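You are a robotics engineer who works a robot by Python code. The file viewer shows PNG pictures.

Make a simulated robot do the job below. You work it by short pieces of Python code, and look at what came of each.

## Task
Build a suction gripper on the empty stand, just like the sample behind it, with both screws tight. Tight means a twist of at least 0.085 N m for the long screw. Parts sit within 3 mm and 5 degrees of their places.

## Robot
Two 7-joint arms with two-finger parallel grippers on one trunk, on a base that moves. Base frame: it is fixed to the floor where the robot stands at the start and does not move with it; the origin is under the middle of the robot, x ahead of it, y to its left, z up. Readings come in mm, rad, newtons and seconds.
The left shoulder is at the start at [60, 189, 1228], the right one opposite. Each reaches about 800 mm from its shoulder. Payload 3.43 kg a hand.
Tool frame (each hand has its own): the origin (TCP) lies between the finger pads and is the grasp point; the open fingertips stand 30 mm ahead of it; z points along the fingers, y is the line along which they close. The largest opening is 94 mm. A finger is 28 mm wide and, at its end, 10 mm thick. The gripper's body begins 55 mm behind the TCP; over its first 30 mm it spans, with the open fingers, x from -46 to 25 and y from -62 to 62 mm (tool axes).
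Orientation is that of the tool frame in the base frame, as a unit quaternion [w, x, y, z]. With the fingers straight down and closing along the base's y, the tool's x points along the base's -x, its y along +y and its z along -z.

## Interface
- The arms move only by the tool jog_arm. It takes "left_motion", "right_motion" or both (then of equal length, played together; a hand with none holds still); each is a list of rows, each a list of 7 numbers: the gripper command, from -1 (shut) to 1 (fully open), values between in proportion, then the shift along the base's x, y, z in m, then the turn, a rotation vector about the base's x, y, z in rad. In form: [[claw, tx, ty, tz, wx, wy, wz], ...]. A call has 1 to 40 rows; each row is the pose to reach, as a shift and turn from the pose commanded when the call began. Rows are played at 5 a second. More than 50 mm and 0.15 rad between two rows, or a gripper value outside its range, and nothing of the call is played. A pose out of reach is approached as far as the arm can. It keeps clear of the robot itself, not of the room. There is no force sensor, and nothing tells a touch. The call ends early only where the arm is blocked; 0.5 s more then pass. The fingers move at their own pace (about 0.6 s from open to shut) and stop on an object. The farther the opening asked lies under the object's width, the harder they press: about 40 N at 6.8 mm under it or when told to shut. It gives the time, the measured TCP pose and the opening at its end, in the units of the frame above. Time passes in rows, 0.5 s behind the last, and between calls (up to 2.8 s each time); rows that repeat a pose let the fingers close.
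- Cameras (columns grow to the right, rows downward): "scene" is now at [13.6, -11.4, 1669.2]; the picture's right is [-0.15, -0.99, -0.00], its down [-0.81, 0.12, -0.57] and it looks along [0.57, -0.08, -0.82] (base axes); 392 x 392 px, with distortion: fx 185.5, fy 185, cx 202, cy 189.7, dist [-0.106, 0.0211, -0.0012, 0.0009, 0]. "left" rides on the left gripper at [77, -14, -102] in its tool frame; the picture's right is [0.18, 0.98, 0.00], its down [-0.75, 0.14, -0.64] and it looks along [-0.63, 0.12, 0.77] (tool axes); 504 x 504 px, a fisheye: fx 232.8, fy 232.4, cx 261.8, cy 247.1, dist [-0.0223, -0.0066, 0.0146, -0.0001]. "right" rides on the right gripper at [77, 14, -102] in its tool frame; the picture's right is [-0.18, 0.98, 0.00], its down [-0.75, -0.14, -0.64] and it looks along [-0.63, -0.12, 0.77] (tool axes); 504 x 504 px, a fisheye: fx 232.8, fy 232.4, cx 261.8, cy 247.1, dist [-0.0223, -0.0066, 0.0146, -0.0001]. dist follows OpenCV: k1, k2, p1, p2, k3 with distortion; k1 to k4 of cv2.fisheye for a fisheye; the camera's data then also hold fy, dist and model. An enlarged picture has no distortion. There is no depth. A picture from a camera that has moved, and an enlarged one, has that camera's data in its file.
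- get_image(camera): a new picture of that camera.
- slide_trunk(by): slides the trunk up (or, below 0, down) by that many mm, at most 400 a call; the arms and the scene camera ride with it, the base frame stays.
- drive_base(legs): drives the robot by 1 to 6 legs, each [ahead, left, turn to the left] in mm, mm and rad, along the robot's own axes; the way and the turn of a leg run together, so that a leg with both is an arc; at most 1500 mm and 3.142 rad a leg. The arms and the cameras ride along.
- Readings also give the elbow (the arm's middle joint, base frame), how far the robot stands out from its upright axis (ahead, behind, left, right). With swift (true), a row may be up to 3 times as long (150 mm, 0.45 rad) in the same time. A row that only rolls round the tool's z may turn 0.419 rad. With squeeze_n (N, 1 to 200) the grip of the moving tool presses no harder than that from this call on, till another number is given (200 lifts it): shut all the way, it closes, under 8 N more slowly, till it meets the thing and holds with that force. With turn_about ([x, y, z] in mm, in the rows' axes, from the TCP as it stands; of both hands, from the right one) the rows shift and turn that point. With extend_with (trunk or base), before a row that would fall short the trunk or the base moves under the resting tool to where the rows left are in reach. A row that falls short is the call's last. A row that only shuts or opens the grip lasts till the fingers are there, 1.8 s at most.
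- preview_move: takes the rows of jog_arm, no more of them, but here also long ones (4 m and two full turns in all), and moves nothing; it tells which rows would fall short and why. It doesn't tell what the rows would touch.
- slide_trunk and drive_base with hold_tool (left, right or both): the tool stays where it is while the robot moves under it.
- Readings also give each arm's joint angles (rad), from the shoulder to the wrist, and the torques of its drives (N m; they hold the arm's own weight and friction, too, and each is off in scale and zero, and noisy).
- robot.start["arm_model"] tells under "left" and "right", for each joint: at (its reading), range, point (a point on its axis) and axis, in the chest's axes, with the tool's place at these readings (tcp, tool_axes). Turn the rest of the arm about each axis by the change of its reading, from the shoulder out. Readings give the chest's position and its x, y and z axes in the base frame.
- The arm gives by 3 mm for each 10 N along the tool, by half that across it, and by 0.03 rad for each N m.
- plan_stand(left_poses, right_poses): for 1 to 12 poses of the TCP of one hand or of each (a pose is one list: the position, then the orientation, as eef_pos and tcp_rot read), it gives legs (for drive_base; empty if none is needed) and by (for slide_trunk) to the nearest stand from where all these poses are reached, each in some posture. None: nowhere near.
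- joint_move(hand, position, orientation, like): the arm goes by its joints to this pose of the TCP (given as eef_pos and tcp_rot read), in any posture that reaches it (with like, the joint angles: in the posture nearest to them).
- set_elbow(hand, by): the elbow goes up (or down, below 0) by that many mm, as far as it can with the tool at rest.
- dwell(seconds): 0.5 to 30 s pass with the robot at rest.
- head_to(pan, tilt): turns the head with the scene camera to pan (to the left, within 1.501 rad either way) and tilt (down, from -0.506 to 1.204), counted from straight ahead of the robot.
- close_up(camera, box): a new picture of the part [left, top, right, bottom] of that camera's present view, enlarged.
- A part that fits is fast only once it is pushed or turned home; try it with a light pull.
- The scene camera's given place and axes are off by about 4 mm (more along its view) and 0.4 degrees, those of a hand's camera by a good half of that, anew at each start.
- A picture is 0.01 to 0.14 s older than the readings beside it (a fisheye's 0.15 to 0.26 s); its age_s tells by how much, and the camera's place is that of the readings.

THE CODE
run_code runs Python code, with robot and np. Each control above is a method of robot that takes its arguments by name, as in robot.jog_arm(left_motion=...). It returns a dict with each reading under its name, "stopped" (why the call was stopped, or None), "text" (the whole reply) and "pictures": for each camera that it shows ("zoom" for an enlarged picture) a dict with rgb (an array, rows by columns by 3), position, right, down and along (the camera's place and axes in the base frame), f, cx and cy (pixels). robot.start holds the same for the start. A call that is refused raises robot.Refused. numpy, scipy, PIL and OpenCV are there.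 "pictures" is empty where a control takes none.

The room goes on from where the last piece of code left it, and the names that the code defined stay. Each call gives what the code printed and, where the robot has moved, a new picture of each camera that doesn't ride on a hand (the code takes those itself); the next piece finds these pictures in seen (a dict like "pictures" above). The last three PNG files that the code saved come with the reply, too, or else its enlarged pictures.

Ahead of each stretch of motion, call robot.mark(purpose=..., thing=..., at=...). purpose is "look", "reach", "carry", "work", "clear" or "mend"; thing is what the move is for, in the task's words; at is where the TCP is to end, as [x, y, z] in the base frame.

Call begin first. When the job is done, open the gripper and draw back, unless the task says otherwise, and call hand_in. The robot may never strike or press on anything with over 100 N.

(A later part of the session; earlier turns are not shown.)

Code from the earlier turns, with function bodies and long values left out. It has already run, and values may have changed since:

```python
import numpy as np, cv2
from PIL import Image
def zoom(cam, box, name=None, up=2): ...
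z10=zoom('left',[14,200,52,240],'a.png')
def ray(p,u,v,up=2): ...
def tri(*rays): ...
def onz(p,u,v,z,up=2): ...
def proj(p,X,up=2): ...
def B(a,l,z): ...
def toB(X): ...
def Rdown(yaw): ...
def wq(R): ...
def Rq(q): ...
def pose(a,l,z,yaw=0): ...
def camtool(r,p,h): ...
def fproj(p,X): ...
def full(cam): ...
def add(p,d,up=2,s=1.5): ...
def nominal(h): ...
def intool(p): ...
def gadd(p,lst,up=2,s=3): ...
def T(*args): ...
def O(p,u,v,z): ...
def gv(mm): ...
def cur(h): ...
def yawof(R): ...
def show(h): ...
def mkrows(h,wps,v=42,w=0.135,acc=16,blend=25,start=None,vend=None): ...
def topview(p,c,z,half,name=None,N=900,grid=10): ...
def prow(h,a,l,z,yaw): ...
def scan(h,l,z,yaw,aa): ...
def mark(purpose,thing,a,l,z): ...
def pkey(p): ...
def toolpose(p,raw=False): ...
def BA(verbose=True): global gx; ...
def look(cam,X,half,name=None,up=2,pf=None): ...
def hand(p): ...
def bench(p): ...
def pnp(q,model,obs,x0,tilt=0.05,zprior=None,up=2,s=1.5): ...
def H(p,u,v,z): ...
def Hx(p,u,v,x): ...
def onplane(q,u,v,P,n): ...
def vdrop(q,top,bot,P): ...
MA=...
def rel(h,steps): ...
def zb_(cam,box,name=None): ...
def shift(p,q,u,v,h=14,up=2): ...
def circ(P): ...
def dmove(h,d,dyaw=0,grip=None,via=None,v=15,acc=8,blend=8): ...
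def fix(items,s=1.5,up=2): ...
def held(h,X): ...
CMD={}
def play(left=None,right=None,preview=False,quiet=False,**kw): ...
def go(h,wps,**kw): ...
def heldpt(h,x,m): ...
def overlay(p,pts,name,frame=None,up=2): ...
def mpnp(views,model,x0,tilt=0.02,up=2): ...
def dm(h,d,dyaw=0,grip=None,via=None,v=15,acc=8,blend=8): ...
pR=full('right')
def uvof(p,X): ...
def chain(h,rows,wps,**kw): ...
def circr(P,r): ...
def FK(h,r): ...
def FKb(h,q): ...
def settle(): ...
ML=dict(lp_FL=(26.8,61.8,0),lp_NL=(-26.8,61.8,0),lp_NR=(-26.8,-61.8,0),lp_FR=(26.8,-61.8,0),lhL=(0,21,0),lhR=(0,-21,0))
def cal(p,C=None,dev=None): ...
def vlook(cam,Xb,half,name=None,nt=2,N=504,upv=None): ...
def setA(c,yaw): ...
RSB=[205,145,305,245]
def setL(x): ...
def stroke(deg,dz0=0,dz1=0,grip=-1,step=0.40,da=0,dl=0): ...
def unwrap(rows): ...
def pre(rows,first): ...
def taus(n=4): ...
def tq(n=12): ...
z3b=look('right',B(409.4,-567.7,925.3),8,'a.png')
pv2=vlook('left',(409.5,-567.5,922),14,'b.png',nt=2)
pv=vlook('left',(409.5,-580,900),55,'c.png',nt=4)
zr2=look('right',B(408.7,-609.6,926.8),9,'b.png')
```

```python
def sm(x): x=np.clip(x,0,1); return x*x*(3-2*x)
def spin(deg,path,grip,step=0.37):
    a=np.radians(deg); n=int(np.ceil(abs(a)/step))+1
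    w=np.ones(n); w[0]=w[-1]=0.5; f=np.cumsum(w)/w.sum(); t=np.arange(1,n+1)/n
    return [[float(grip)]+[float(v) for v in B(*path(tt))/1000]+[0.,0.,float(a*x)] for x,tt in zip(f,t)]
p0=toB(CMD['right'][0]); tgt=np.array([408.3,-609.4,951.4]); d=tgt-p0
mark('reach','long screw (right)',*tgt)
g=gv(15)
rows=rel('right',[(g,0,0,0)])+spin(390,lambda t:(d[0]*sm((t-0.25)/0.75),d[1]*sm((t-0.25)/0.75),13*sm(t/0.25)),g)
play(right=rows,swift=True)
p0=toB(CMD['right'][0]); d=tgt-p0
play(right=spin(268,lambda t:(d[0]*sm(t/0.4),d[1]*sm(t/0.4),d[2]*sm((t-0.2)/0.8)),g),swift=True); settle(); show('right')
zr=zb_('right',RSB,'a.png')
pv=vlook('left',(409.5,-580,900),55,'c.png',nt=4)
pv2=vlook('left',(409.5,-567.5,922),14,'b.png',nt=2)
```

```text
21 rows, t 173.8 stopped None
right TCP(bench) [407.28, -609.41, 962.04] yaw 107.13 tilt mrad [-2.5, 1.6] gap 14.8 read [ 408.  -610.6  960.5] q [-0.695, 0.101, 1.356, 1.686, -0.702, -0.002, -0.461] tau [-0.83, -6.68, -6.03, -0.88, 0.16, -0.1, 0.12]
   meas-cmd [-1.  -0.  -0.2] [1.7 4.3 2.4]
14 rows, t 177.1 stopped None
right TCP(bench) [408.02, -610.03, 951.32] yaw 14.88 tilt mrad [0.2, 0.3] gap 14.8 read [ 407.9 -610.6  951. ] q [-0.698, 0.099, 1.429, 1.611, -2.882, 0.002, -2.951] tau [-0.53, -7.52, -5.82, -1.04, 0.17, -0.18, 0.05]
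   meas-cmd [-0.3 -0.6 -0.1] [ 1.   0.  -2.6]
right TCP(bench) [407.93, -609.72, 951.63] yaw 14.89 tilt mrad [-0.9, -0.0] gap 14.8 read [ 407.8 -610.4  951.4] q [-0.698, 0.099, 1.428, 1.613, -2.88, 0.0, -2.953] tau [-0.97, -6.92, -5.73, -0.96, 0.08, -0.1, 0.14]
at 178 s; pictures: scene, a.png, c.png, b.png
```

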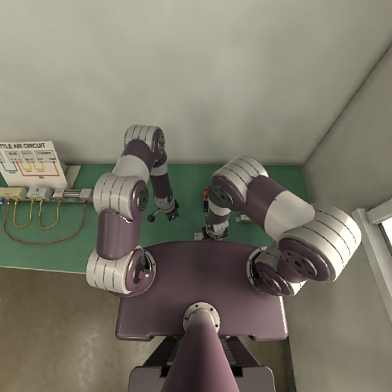

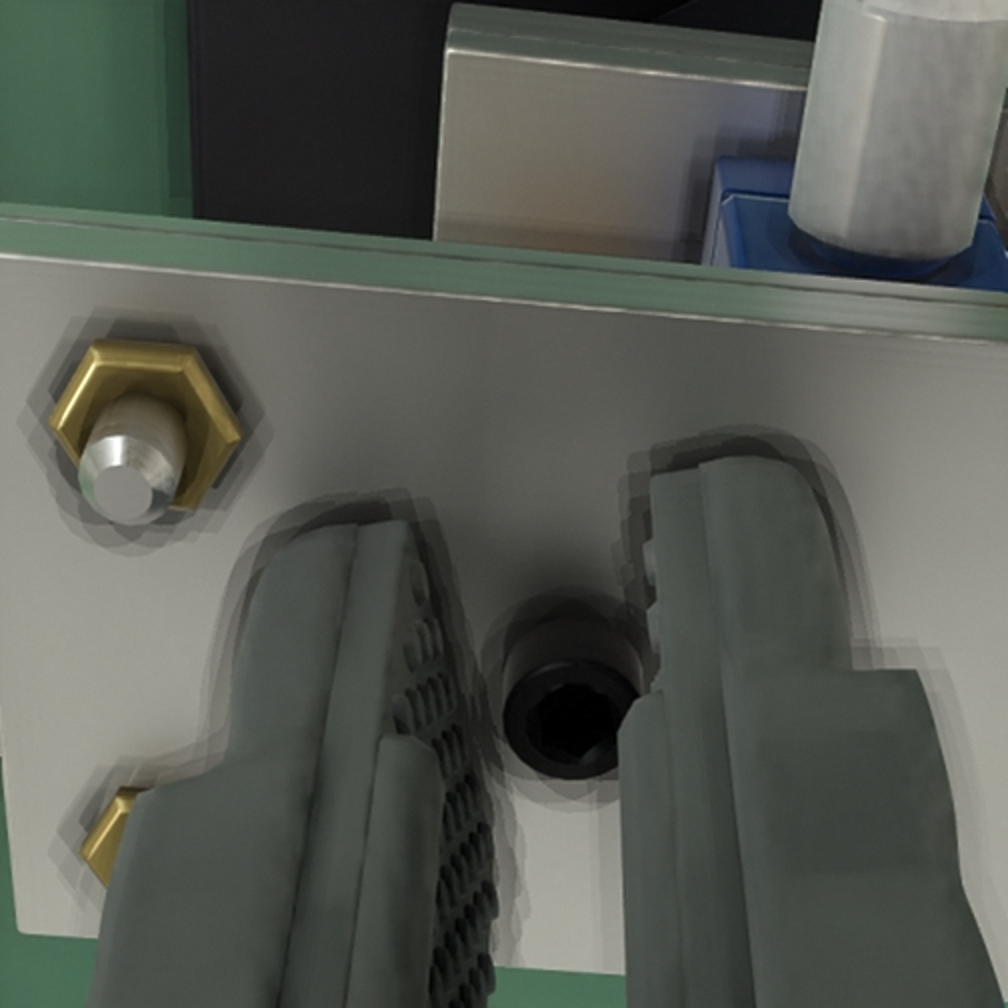

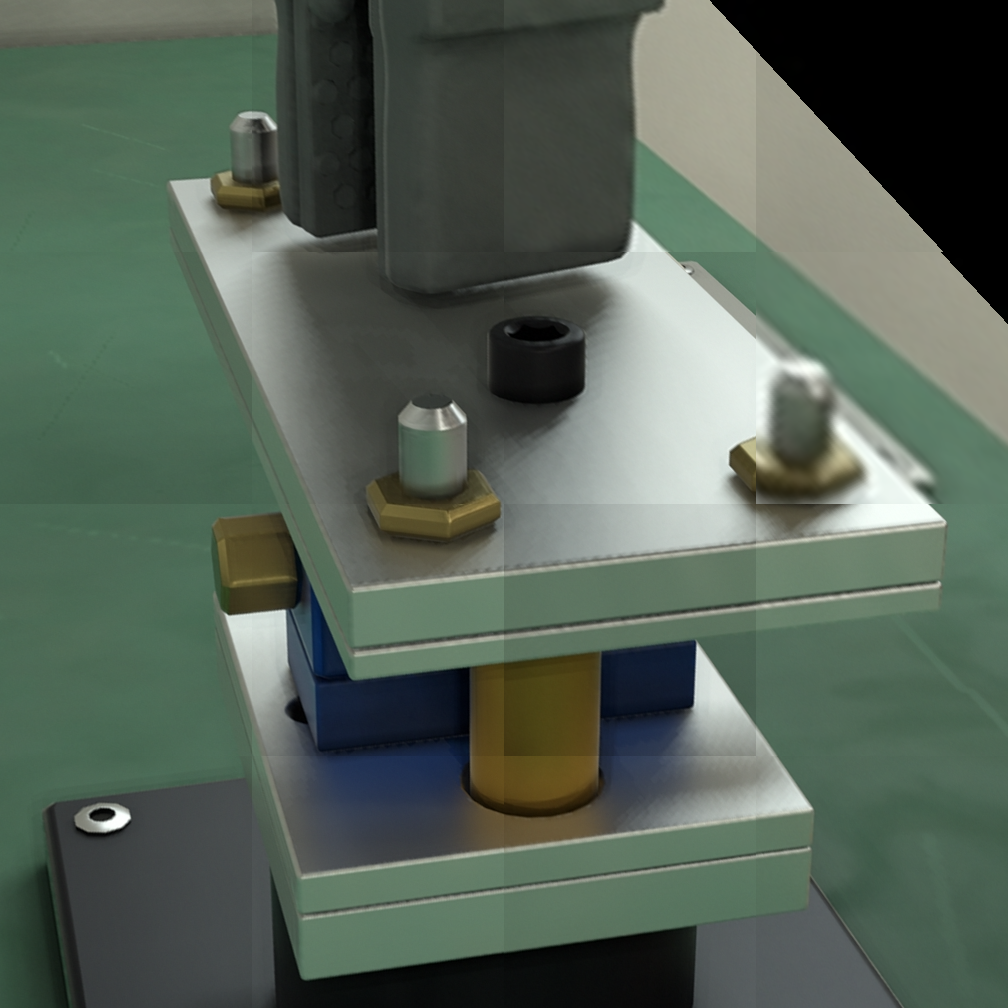

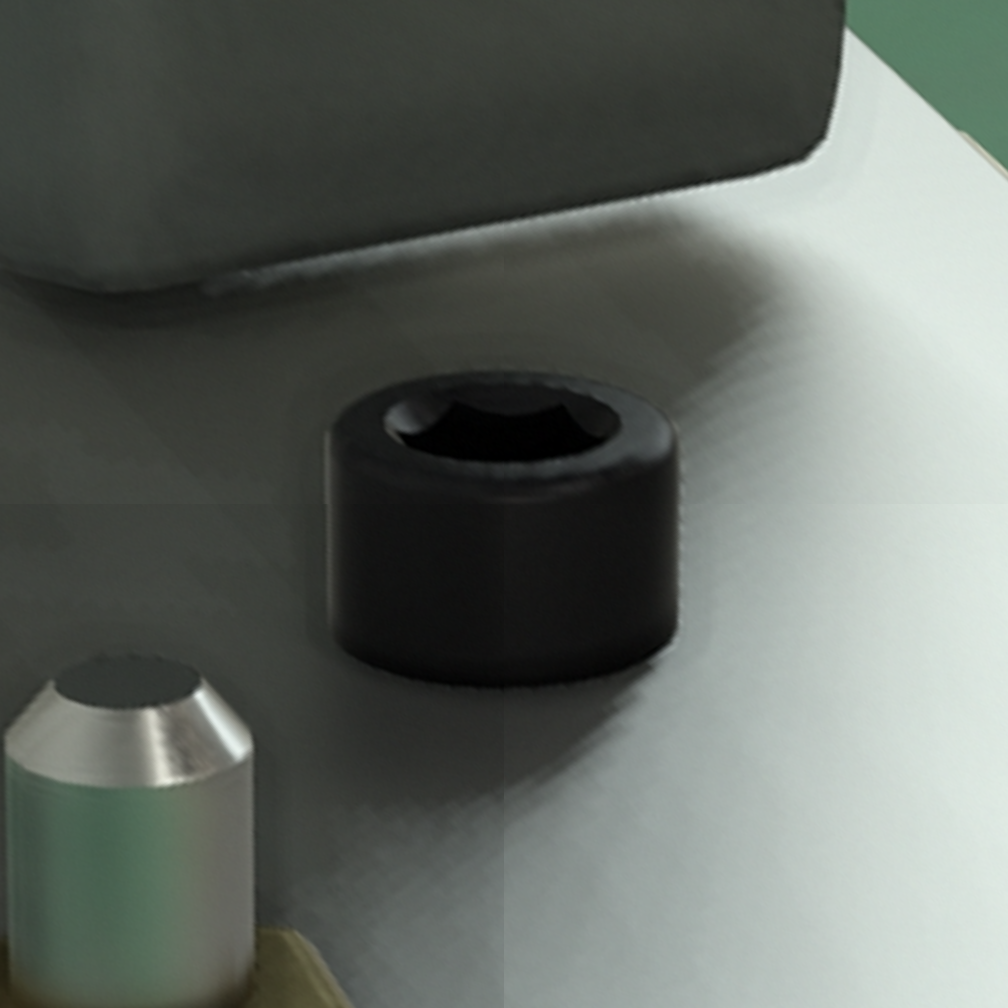

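```python
for z in (-24,-24.5,-25,-25.5): print('R',z,np.round(H(zr,572,719,z),2), O(zr,572,719,951.6+z), circ([H(zr,u,v,z) for u,v in [(503,717),(572,660),(575,779),(525,760),(618,672),(522,678)]]))
print('nNR',O(zr,123,491,930.3))
print(toB(CMD['right'][0]))
```

```text
R -24 [ -0.3   0.5 -24. ] [ 407.5 -609.4  927.6] [-0.21, 0.56, 4.73, 0.06]
R -24.5 [ -0.    0.4 -24.5] [ 407.8 -609.3  927.1] [0.09, 0.5, 4.75, 0.06]
R -25 [  0.3   0.3 -25. ] [ 408.1 -609.3  926.6] [0.4, 0.44, 4.77, 0.06]
R -25.5 [  0.6   0.3 -25.5] [ 408.4 -609.3  926.1] [0.7, 0.39, 4.79, 0.06]
nNR [ 391.7 -638.3  930.3]
[ 408.2 -609.6  951.4]
at 178 s; pictures: none, as the robot has not moved
```

```python
mark('work','long screw (right): turn it down',408.1,-609.4,950.4)
rows=pre(stroke(-299,0,-0.95,step=0.37),rel('right',[(gv(12),-0.1,0.3,0),(-1,-0.1,0.3,0),(-1,-0.1,0.3,0)]))
play(right=rows); settle(); show('right')
zr=zb_('right',RSB,'a.png')
pv=vlook('left',(409.5,-580,900),55,'c.png',nt=4)
pv2=vlook('left',(408.3,-609.4,922),14,'b.png',nt=2)
```

```text
19 rows, t 182.1 stopped None
right TCP(bench) [408.67, -610.68, 952.12] yaw 75.66 tilt mrad [-1.3, 0.8] gap 8.0 read [ 408.4 -610.7  950.9] q [-0.695, 0.117, 1.41, 1.621, -0.272, -0.005, -0.34] tau [-1.04, -6.5, -5.3, -0.61, -0.02, 0.0, 0.06]
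   meas-cmd [ 0.5 -1.4  1.7] [ 0.8  1.9 -5.7]
right TCP(bench) [408.1, -610.16, 951.77] yaw 75.90 tilt mrad [-2.5, 0.7] gap 8.0 read [ 408.4 -610.7  950.9] q [-0.695, 0.117, 1.41, 1.62, -0.276, -0.005, -0.342] tau [-1.01, -6.81, -6.09, -1.15, -0.03, -0.36, 0.06]
at 183 s; pictures: scene, a.png, c.png, b.png
```

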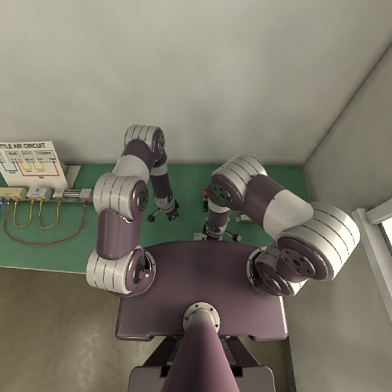

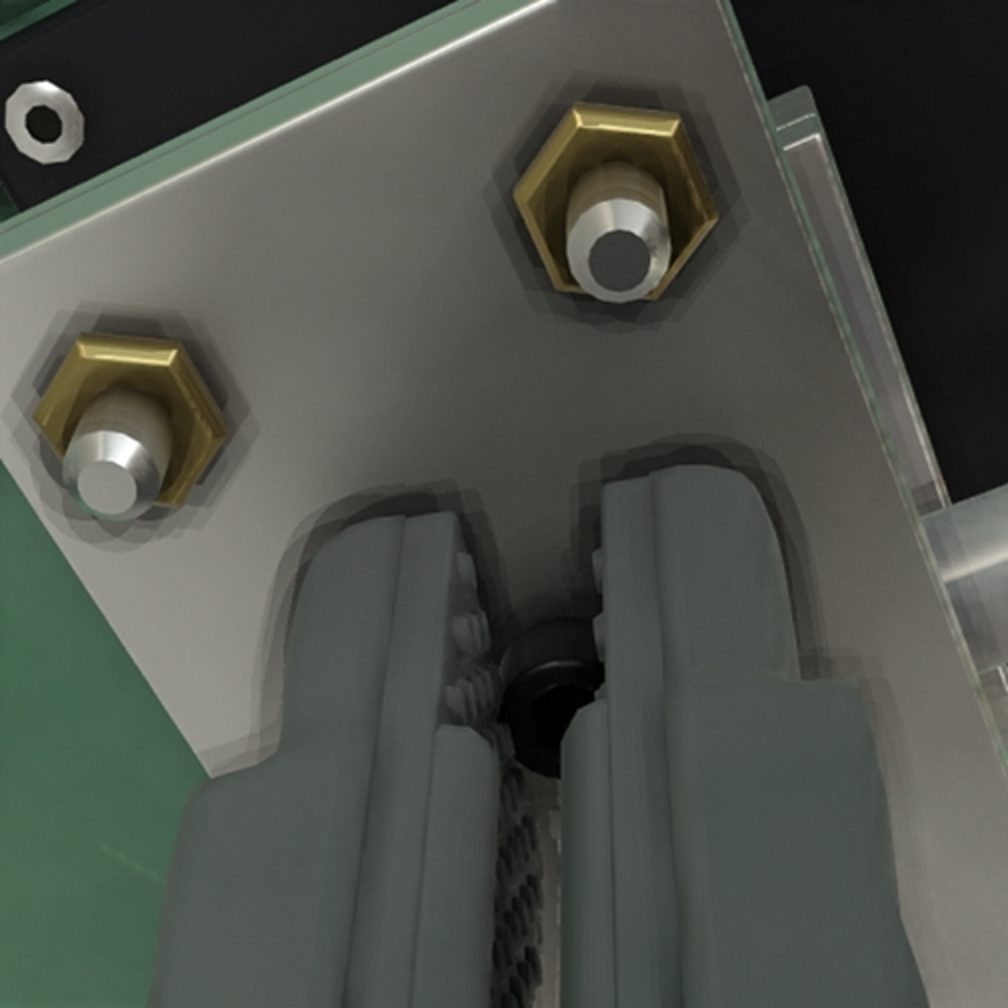

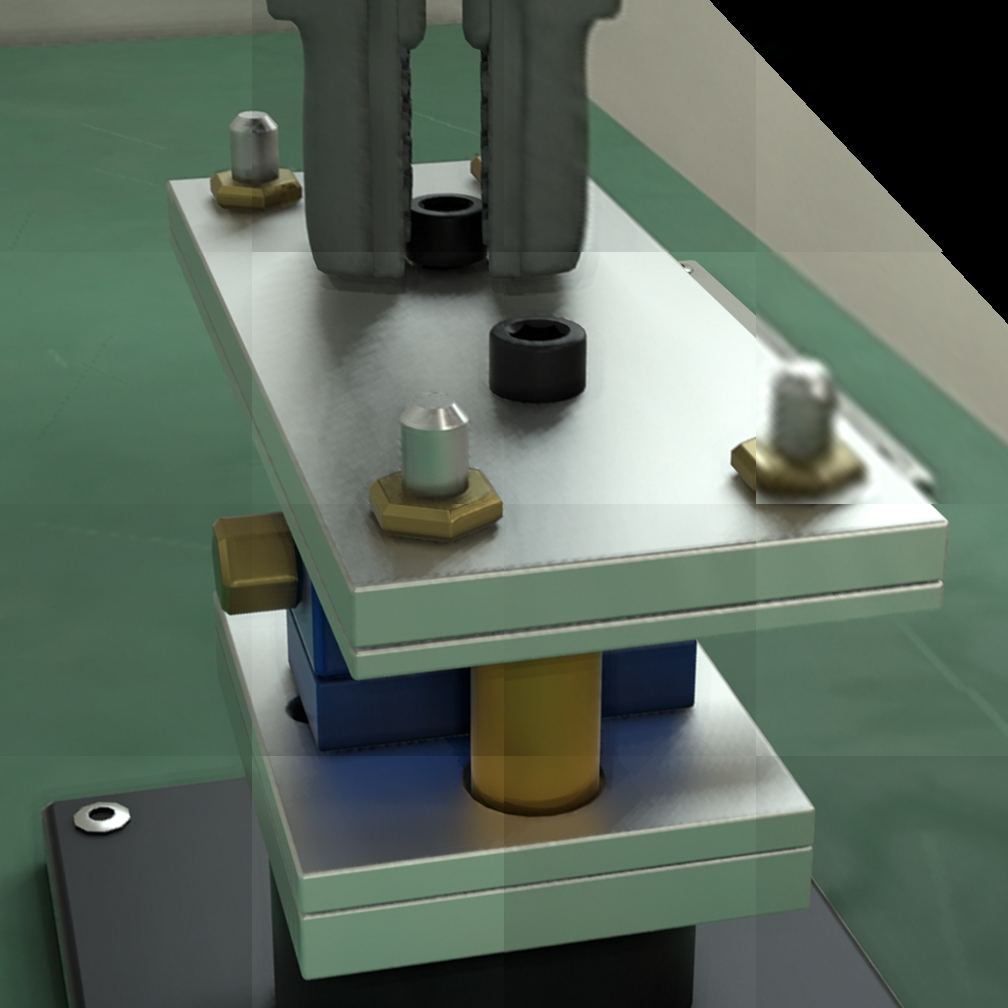

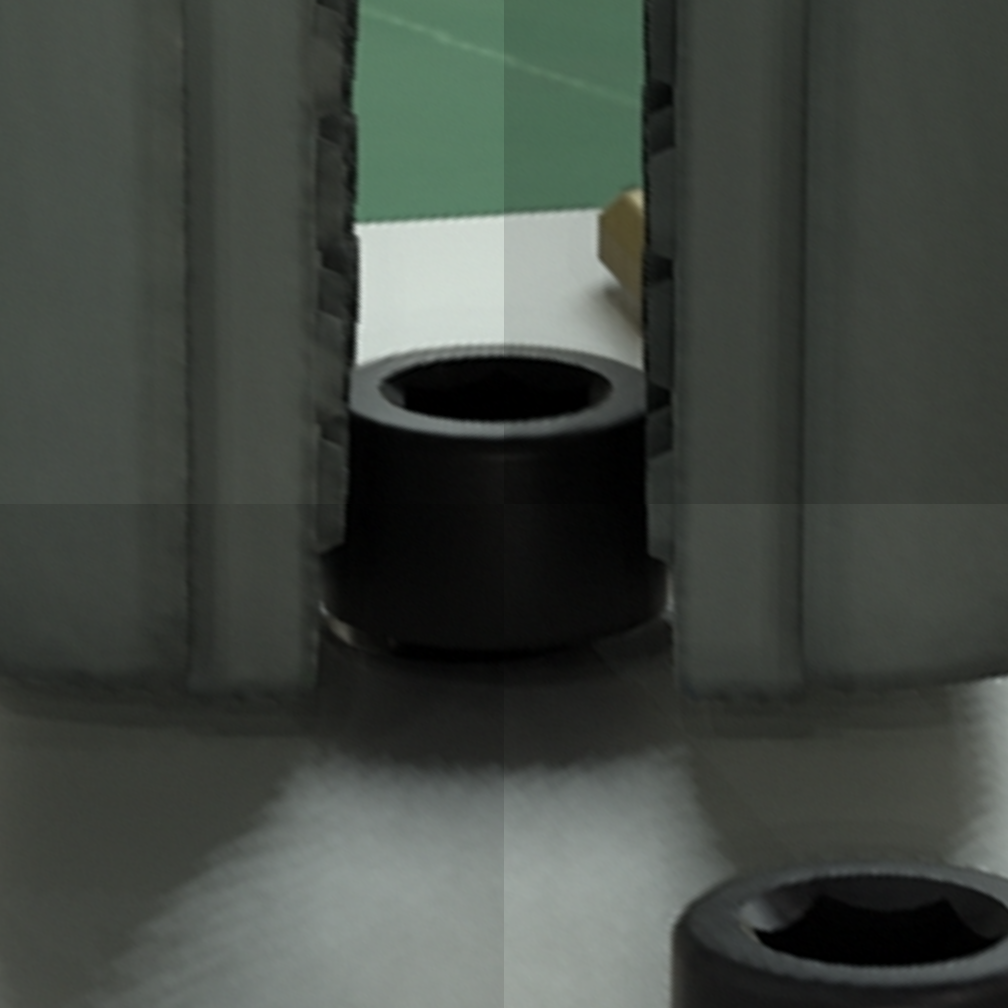

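```python
z0b=look('right',B(408.3,-609.6,926),8,'a.png')
play(right=stroke(-366,-0.2,-1.4,step=0.37,dl=0.3)); settle(); show('right')
z1b=look('right',B(408.3,-609.6,925),8,'b.png')
pv2=vlook('left',(408.3,-609.4,922),14,'c.png',nt=2)
```

```text
19 rows, t 186.7 stopped None
right TCP(bench) [408.43, -608.38, 950.38] yaw 69.49 tilt mrad [-0.1, -1.7] gap 8.5 read [ 408.6 -609.2  948.8] q [-0.702, 0.101, 1.426, 1.609, 2.883, -0.007, 2.901] tau [-1.2, -7.04, -5.81, -1.06, -0.01, -0.02, 0.1]
   meas-cmd [0.2 0.9 0.9] [-1.8  0.2 -7.2]
right TCP(bench) [409.12, -608.11, 950.74] yaw 69.81 tilt mrad [-0.3, -0.7] gap 8.5 read [ 408.8 -609.2  948.8] q [-0.702, 0.101, 1.426, 1.609, 2.882, -0.007, 2.899] tau [-1.32, -7.27, -5.44, -1.2, -0.01, -0.03, 0.01]
at 187 s; pictures: scene, a.png, b.png, c.png
```

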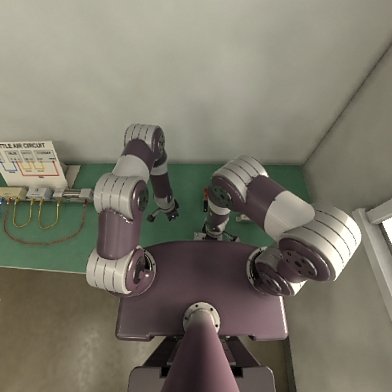

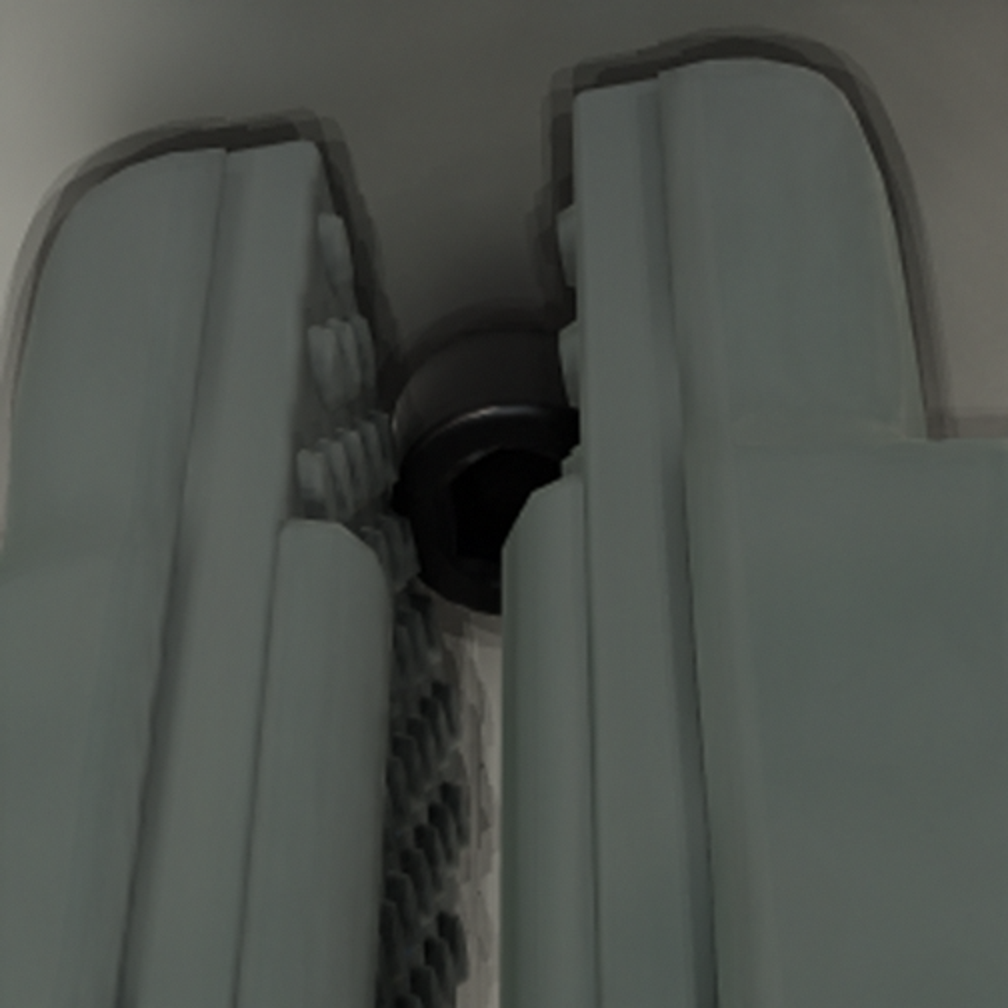

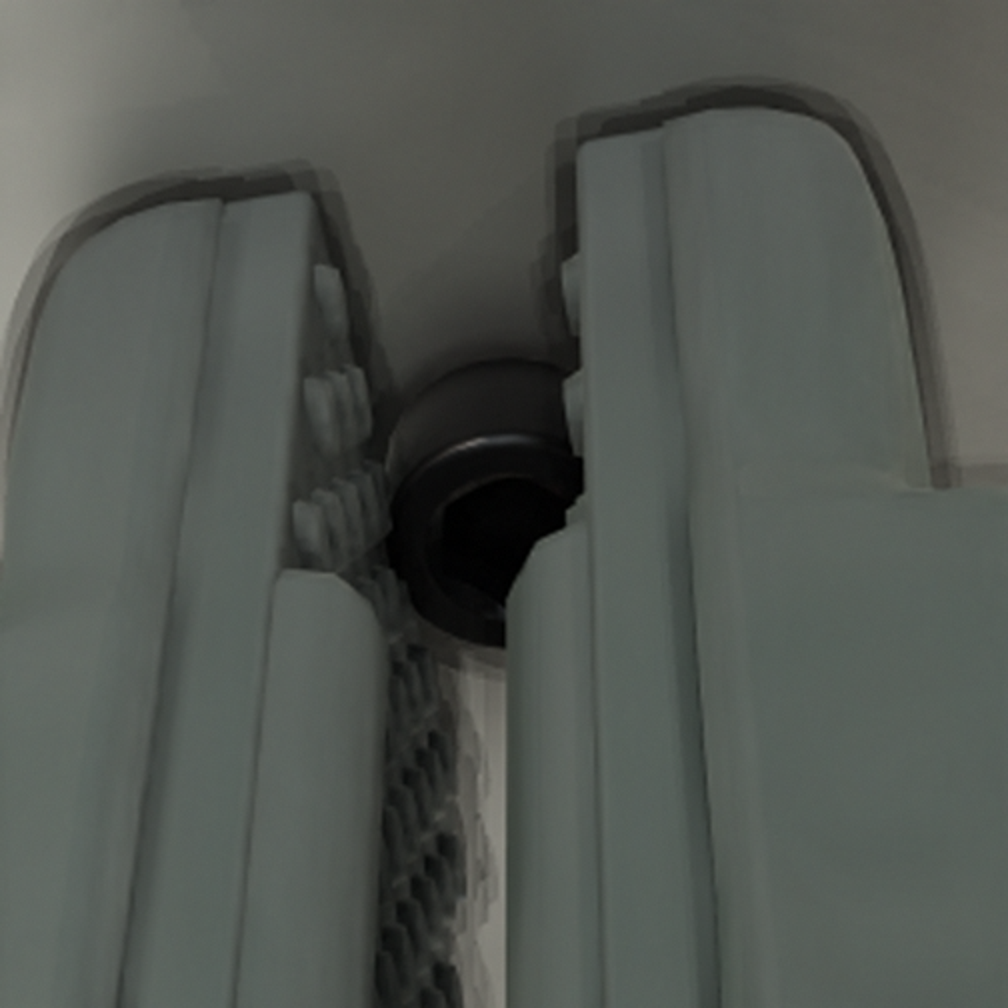

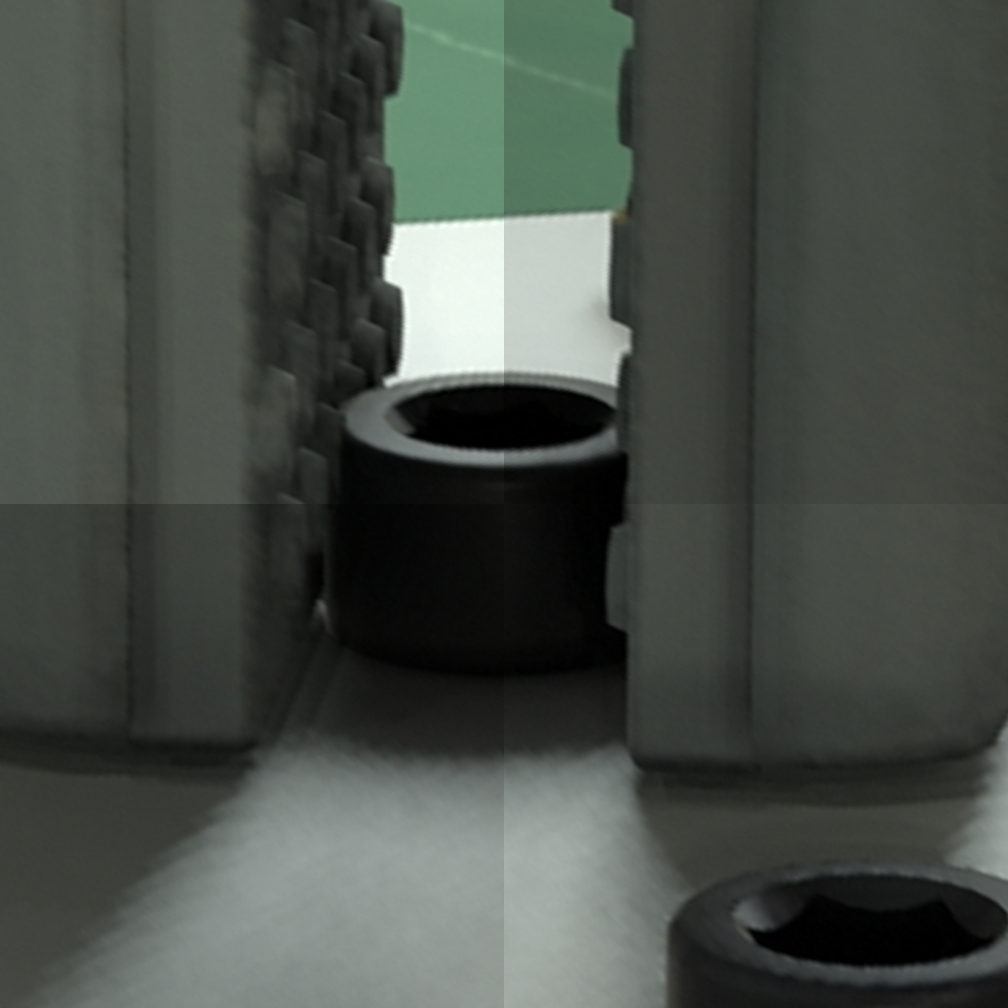

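```python
mark('work','long screw (right): tighten it',408.3,-609.4,949.7)
pv=vlook('left',(409.5,-580,900),55,'c.png',nt=4)
rows=[[-1.,0.,0.,0.,0.,0.,-x] for x in (0.015,0.03,0.045,0.06,0.07)]
play(right=rows); 
for i in range(2): settle(); show('right')
z2b=look('right',B(408.3,-609.6,925),8,'b.png')
pv2=vlook('left',(408.3,-609.4,922),14,'a.png',nt=2)
```

```text
5 rows, t 188.5 stopped None
right TCP(bench) [407.95, -608.31, 949.46] yaw 66.16 tilt mrad [-2.8, -3.3] gap 8.3 read [ 408.8 -609.1  948.8] q [-0.7, 0.115, 1.408, 1.618, 2.88, -0.003, 2.964] tau [-1.43, -6.18, -5.9, -0.42, 0.15, 0.02, 0.16]
   meas-cmd [-0.4  0.8 -0.2] [-3.   2.8  6.4]
right TCP(bench) [407.96, -608.37, 949.5] yaw 66.13 tilt mrad [-2.7, -2.9] gap 8.3 read [ 408.8 -609.1  948.8] q [-0.7, 0.117, 1.407, 1.62, 2.88, -0.002, 2.964] tau [-1.18, -6.46, -5.43, -0.6, 0.14, -0.15, 0.13]
right TCP(bench) [407.97, -608.37, 949.5] yaw 66.13 tilt mrad [-2.6, -2.8] gap 8.3 read [ 408.8 -609.1  948.8] q [-0.7, 0.117, 1.407, 1.62, 2.88, -0.002, 2.964] tau [-1.17, -6.91, -5.43, -0.97, 0.09, -0.06, 0.1]
at 189 s; pictures: scene, c.png, b.png, a.png
```

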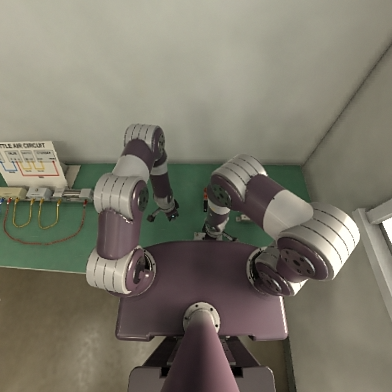

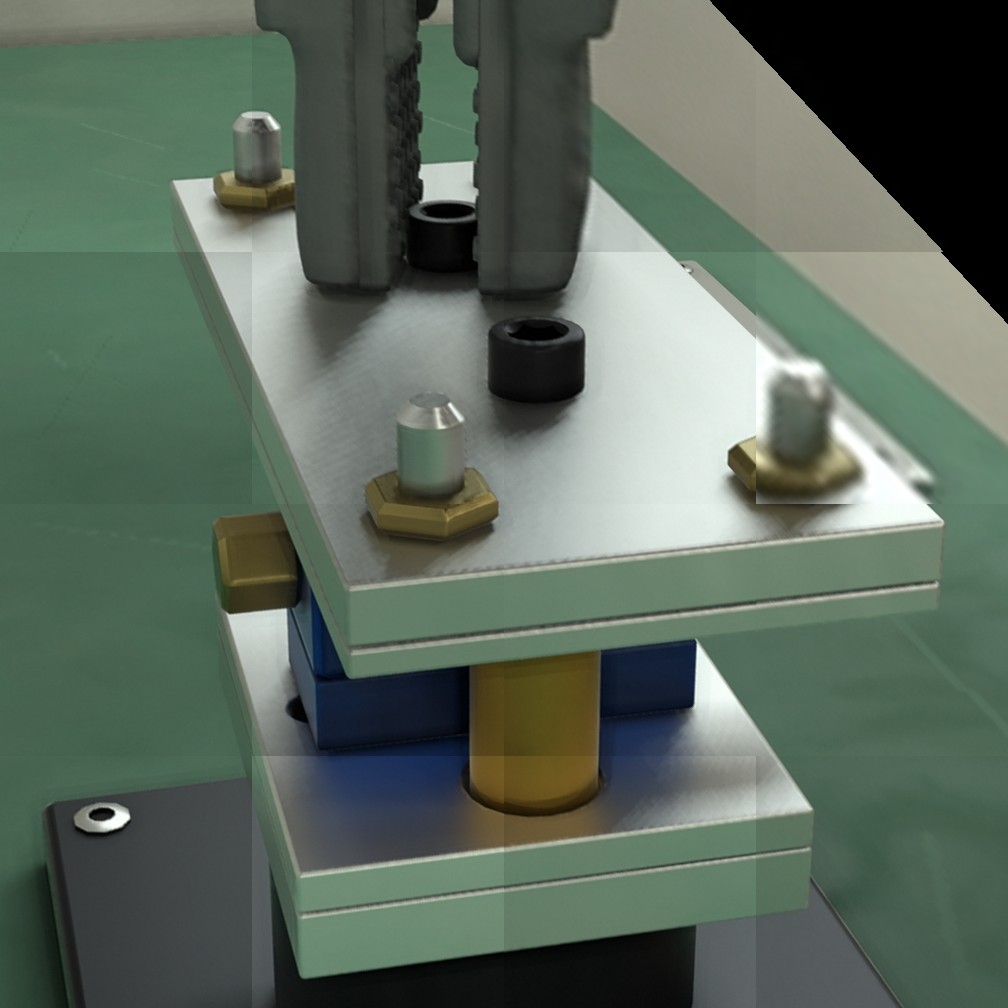

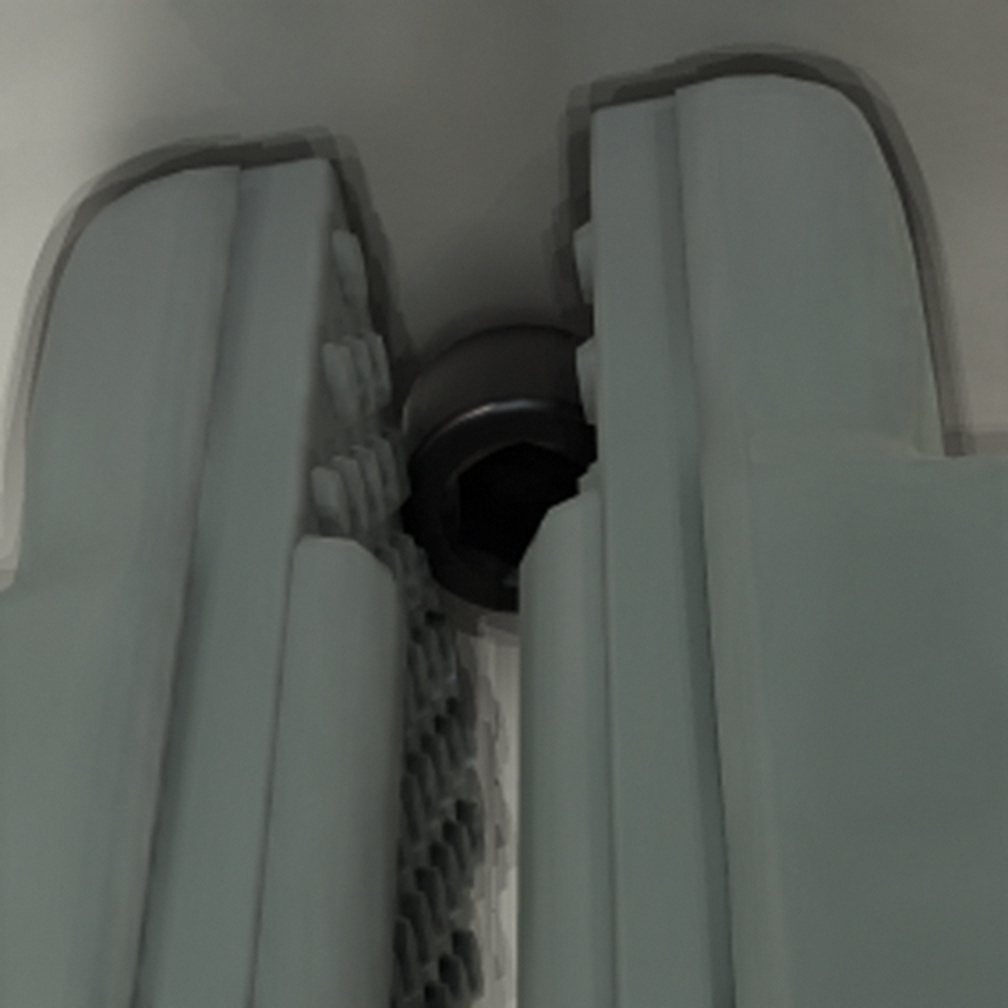

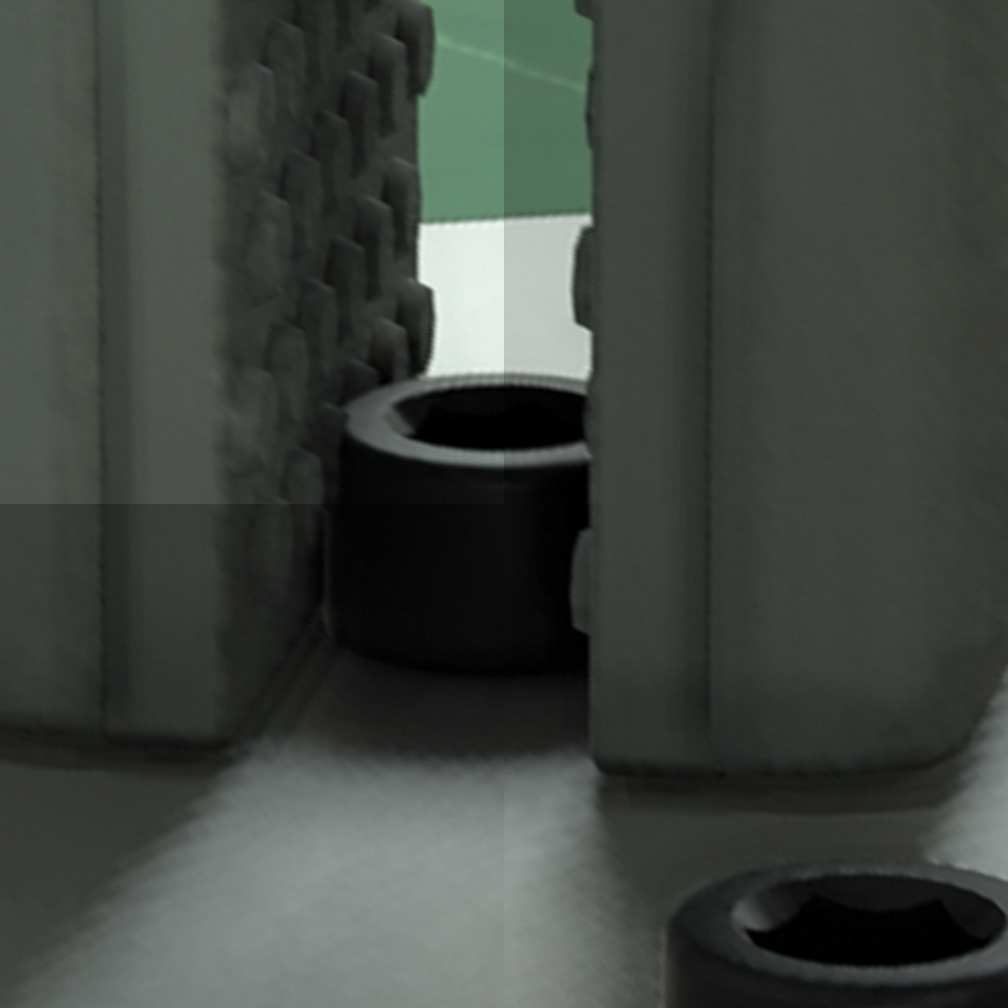

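```python
pf=full('right'); Image.fromarray(pf['rgb']).resize((1008,1008),Image.LANCZOS).save('a.png')
k1=vlook('right',(312,-825,840),70,'b.png',nt=3)
k2=look('scene',B(312,-825,840),90,'c.png')
print(toB(pf['position']))
```

```text
[ 364.2 -673.  1052.1]
at 189 s; pictures: a.png, b.png, c.png
```

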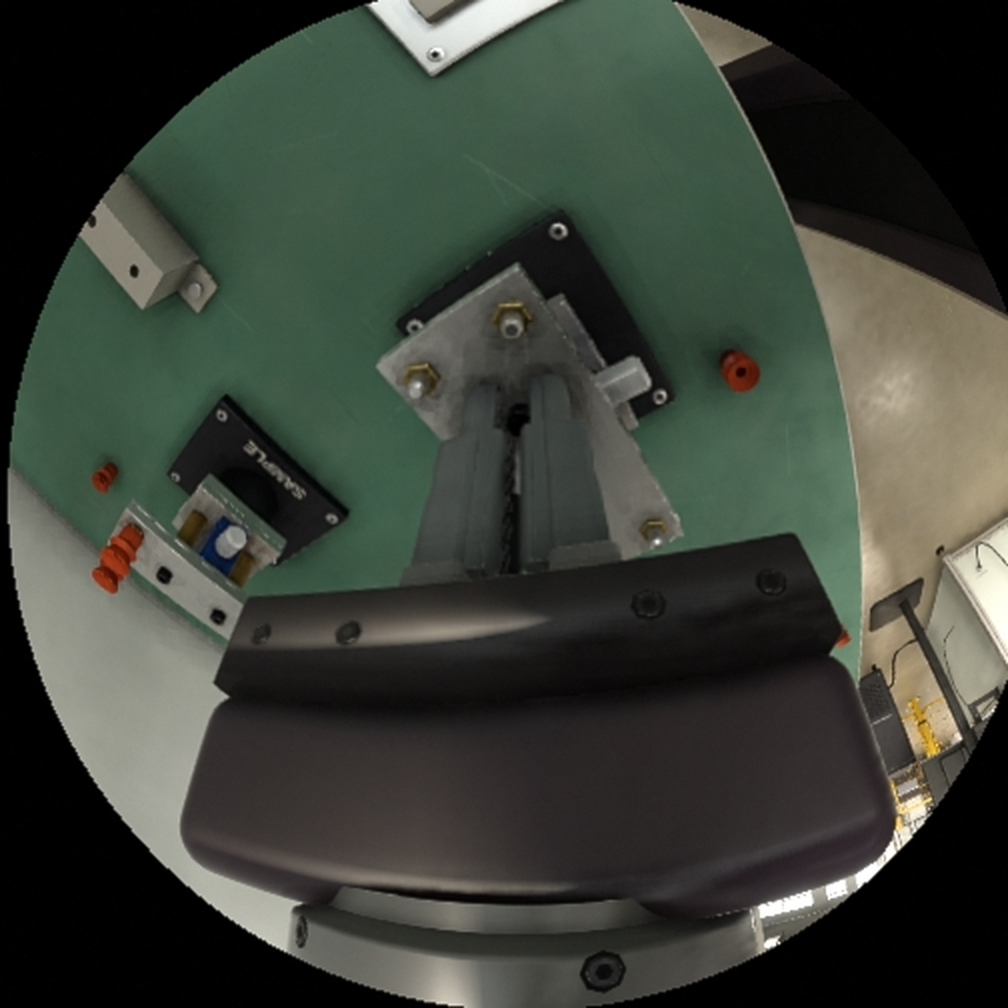

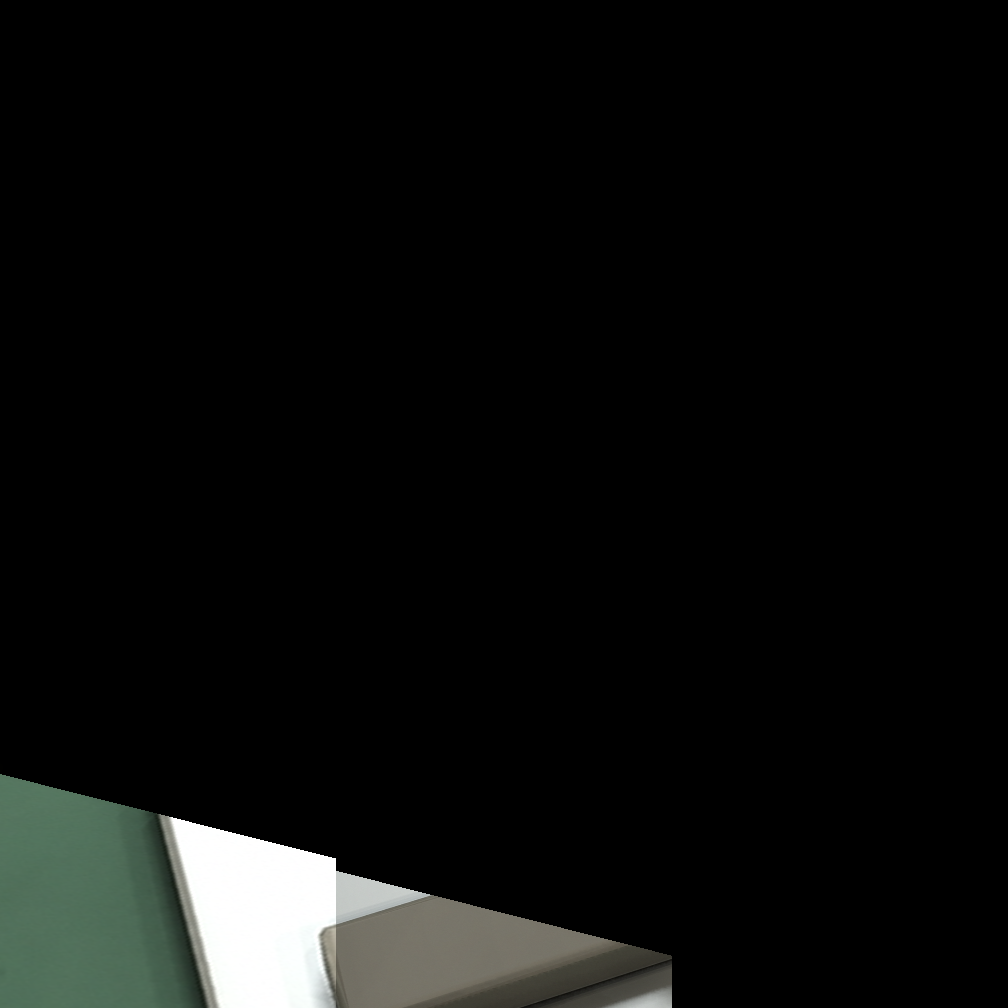

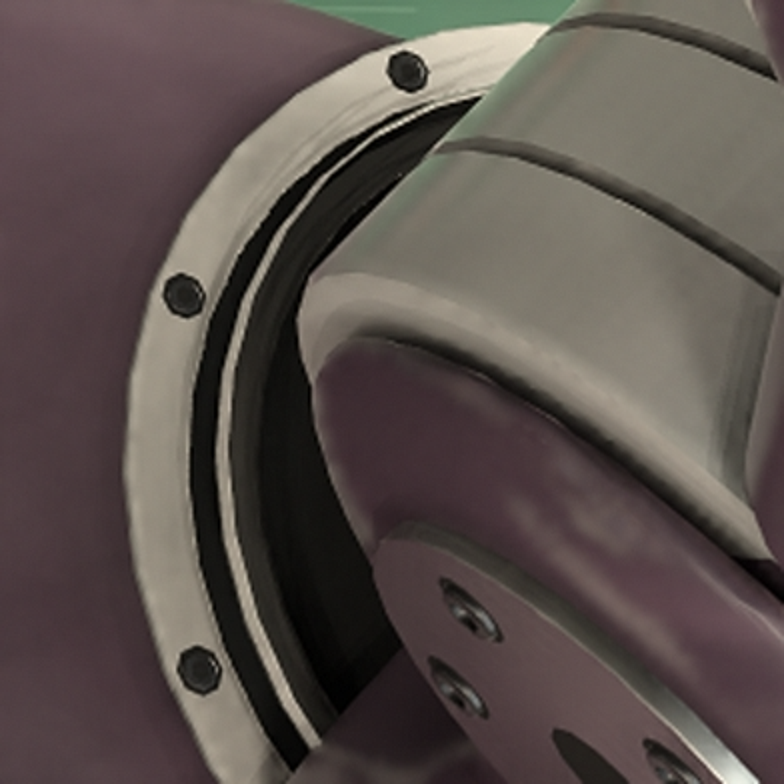

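```python
X=B(312,-825,840)
found=[]
def scan(name,o,depth=0):
    if isinstance(o,dict):
        if 'rgb' in o and 'position' in o:
            try:
                uv=fproj(cal(o) if 'cam' in o else o,X)[0]; n=o['rgb'].shape[0]
                if (X-np.array(o['position']))@np.array(o['along'])>0 and 0<uv[0]<n and 0<uv[1]<n:
                    found.append((name,o)); print(name,o.get('cam'),np.round(uv),n,'px/mm %.2f'%(o['f']/np.linalg.norm(X-np.array(o['position']))),toB(np.array(o['position'])))
            except Exception as e: pass
        elif depth<2:
            for k,v in list(o.items())[:50]: scan(f'{name}[{k!r}]',v,depth+1)
    elif isinstance(o,(list,tuple)) and depth<2 and len(o)<50:
        for i,v in enumerate(o): scan(f'{name}[{i}]',v,depth+1)
for k,v in list(globals().items()):
    if k not in ('found',): scan(k,v)
scan('start',robot.start)
import os; print([f for f in os.listdir('.') if f.endswith('.png')])
```

```text
seen['scene'] None [260. 264.] 392 px/mm 0.20 [ 193.  -560.6 1729.6]
p left [361. 201.] 504 px/mm 5.13 [ 471.6 -355.4 1002.3]
l['pictures']['left'] None [83. 17.] 504 px/mm 0.44 [ 444.9 -481.6 1226.3]
z5 left [ 53. 233.] 504 px/mm 0.13 [ 270.3  -40.7 1227.1]
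z10 left [179. 285.] 504 px/mm 0.94 [ 270.3  -40.7 1227.1]
q1 None [ 52. 232.] 504 px/mm 0.13 [ 270.3  -40.7 1227.1]
q2 None [183.  40.] 392 px/mm 0.22 [   7.7  -16.  1669.2]
pR right [239.  25.] 504 px/mm 0.56 [ 427.7 -811.1 1237. ]
pS scene [263. 262.] 392 px/mm 0.21 [ 192.4 -561.8 1662.8]
k1 right [252. 252.] 504 px/mm 3.59 [ 364.2 -673.  1052.1]
k2 scene [195. 190.] 392 px/mm 1.96 [ 193.  -560.6 1729.6]
m12 left [103.  91.] 504 px/mm 0.41 [ 471.5 -354.4 1003.3]
n1 left [360. 196.] 504 px/mm 5.14 [ 471.6 -355.6 1002.3]
n2 left [469. 321.] 504 px/mm 5.00 [ 470. -356. 1003.]
n3 left [470. 322.] 504 px/mm 5.01 [ 470.  -355.5 1003. ]
k_before left [469. 321.] 504 px/mm 5.00 [ 470. -356. 1003.]
n4 left [313. 111.] 504 px/mm 2.15 [ 471.5 -355.5 1002.2]
n5 left [469. 321.] 504 px/mm 5.00 [ 470.1 -355.9 1003.1]
n6 left [463. 319.] 504 px/mm 5.00 [ 471.2 -356.5 1003.3]
n7 left [359. 206.] 504 px/mm 5.13 [ 471.5 -355.5 1002.2]
n8 left [361. 201.] 504 px/mm 5.13 [ 471.6 -355.4 1002.3]
n9 left [358. 206.] 504 px/mm 5.13 [ 471.6 -355.4 1001.9]
n10 left [316. 170.] 504 px/mm 2.26 [ 471.6 -355.7 1002. ]
pv left [319. 135.] 504 px/mm 2.21 [ 471.6 -356.  1002.1]
start['pictures']['scene'] None [289. 174.] 392 px/mm 0.15 [   7.7  -16.  1669.2]
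start['pictures']['right'] None [149. 296.] 504 px/mm 0.37 [ 114.2 -329.  1176.2]
start['pictures']['left'] None [ 24. 223.] 504 px/mm 0.27 [ 270.3  -40.7 1227.1]
['r.png', 'a.png', 'c.png', 'l.png', 'b.png']
at 189 s; pictures: none, as the robot has not moved
```

```python
Image.fromarray(z10['rgb']).resize((1008,1008),Image.LANCZOS).save('a.png')
Image.fromarray(pR['rgb'][0:130,170:310]).resize((1008,936),Image.LANCZOS).save('b.png')
k3=vlook('left',(312,-825,850),130,'c.png',nt=4)
```

```text
at 189 s; pictures: a.png, b.png, c.png
```

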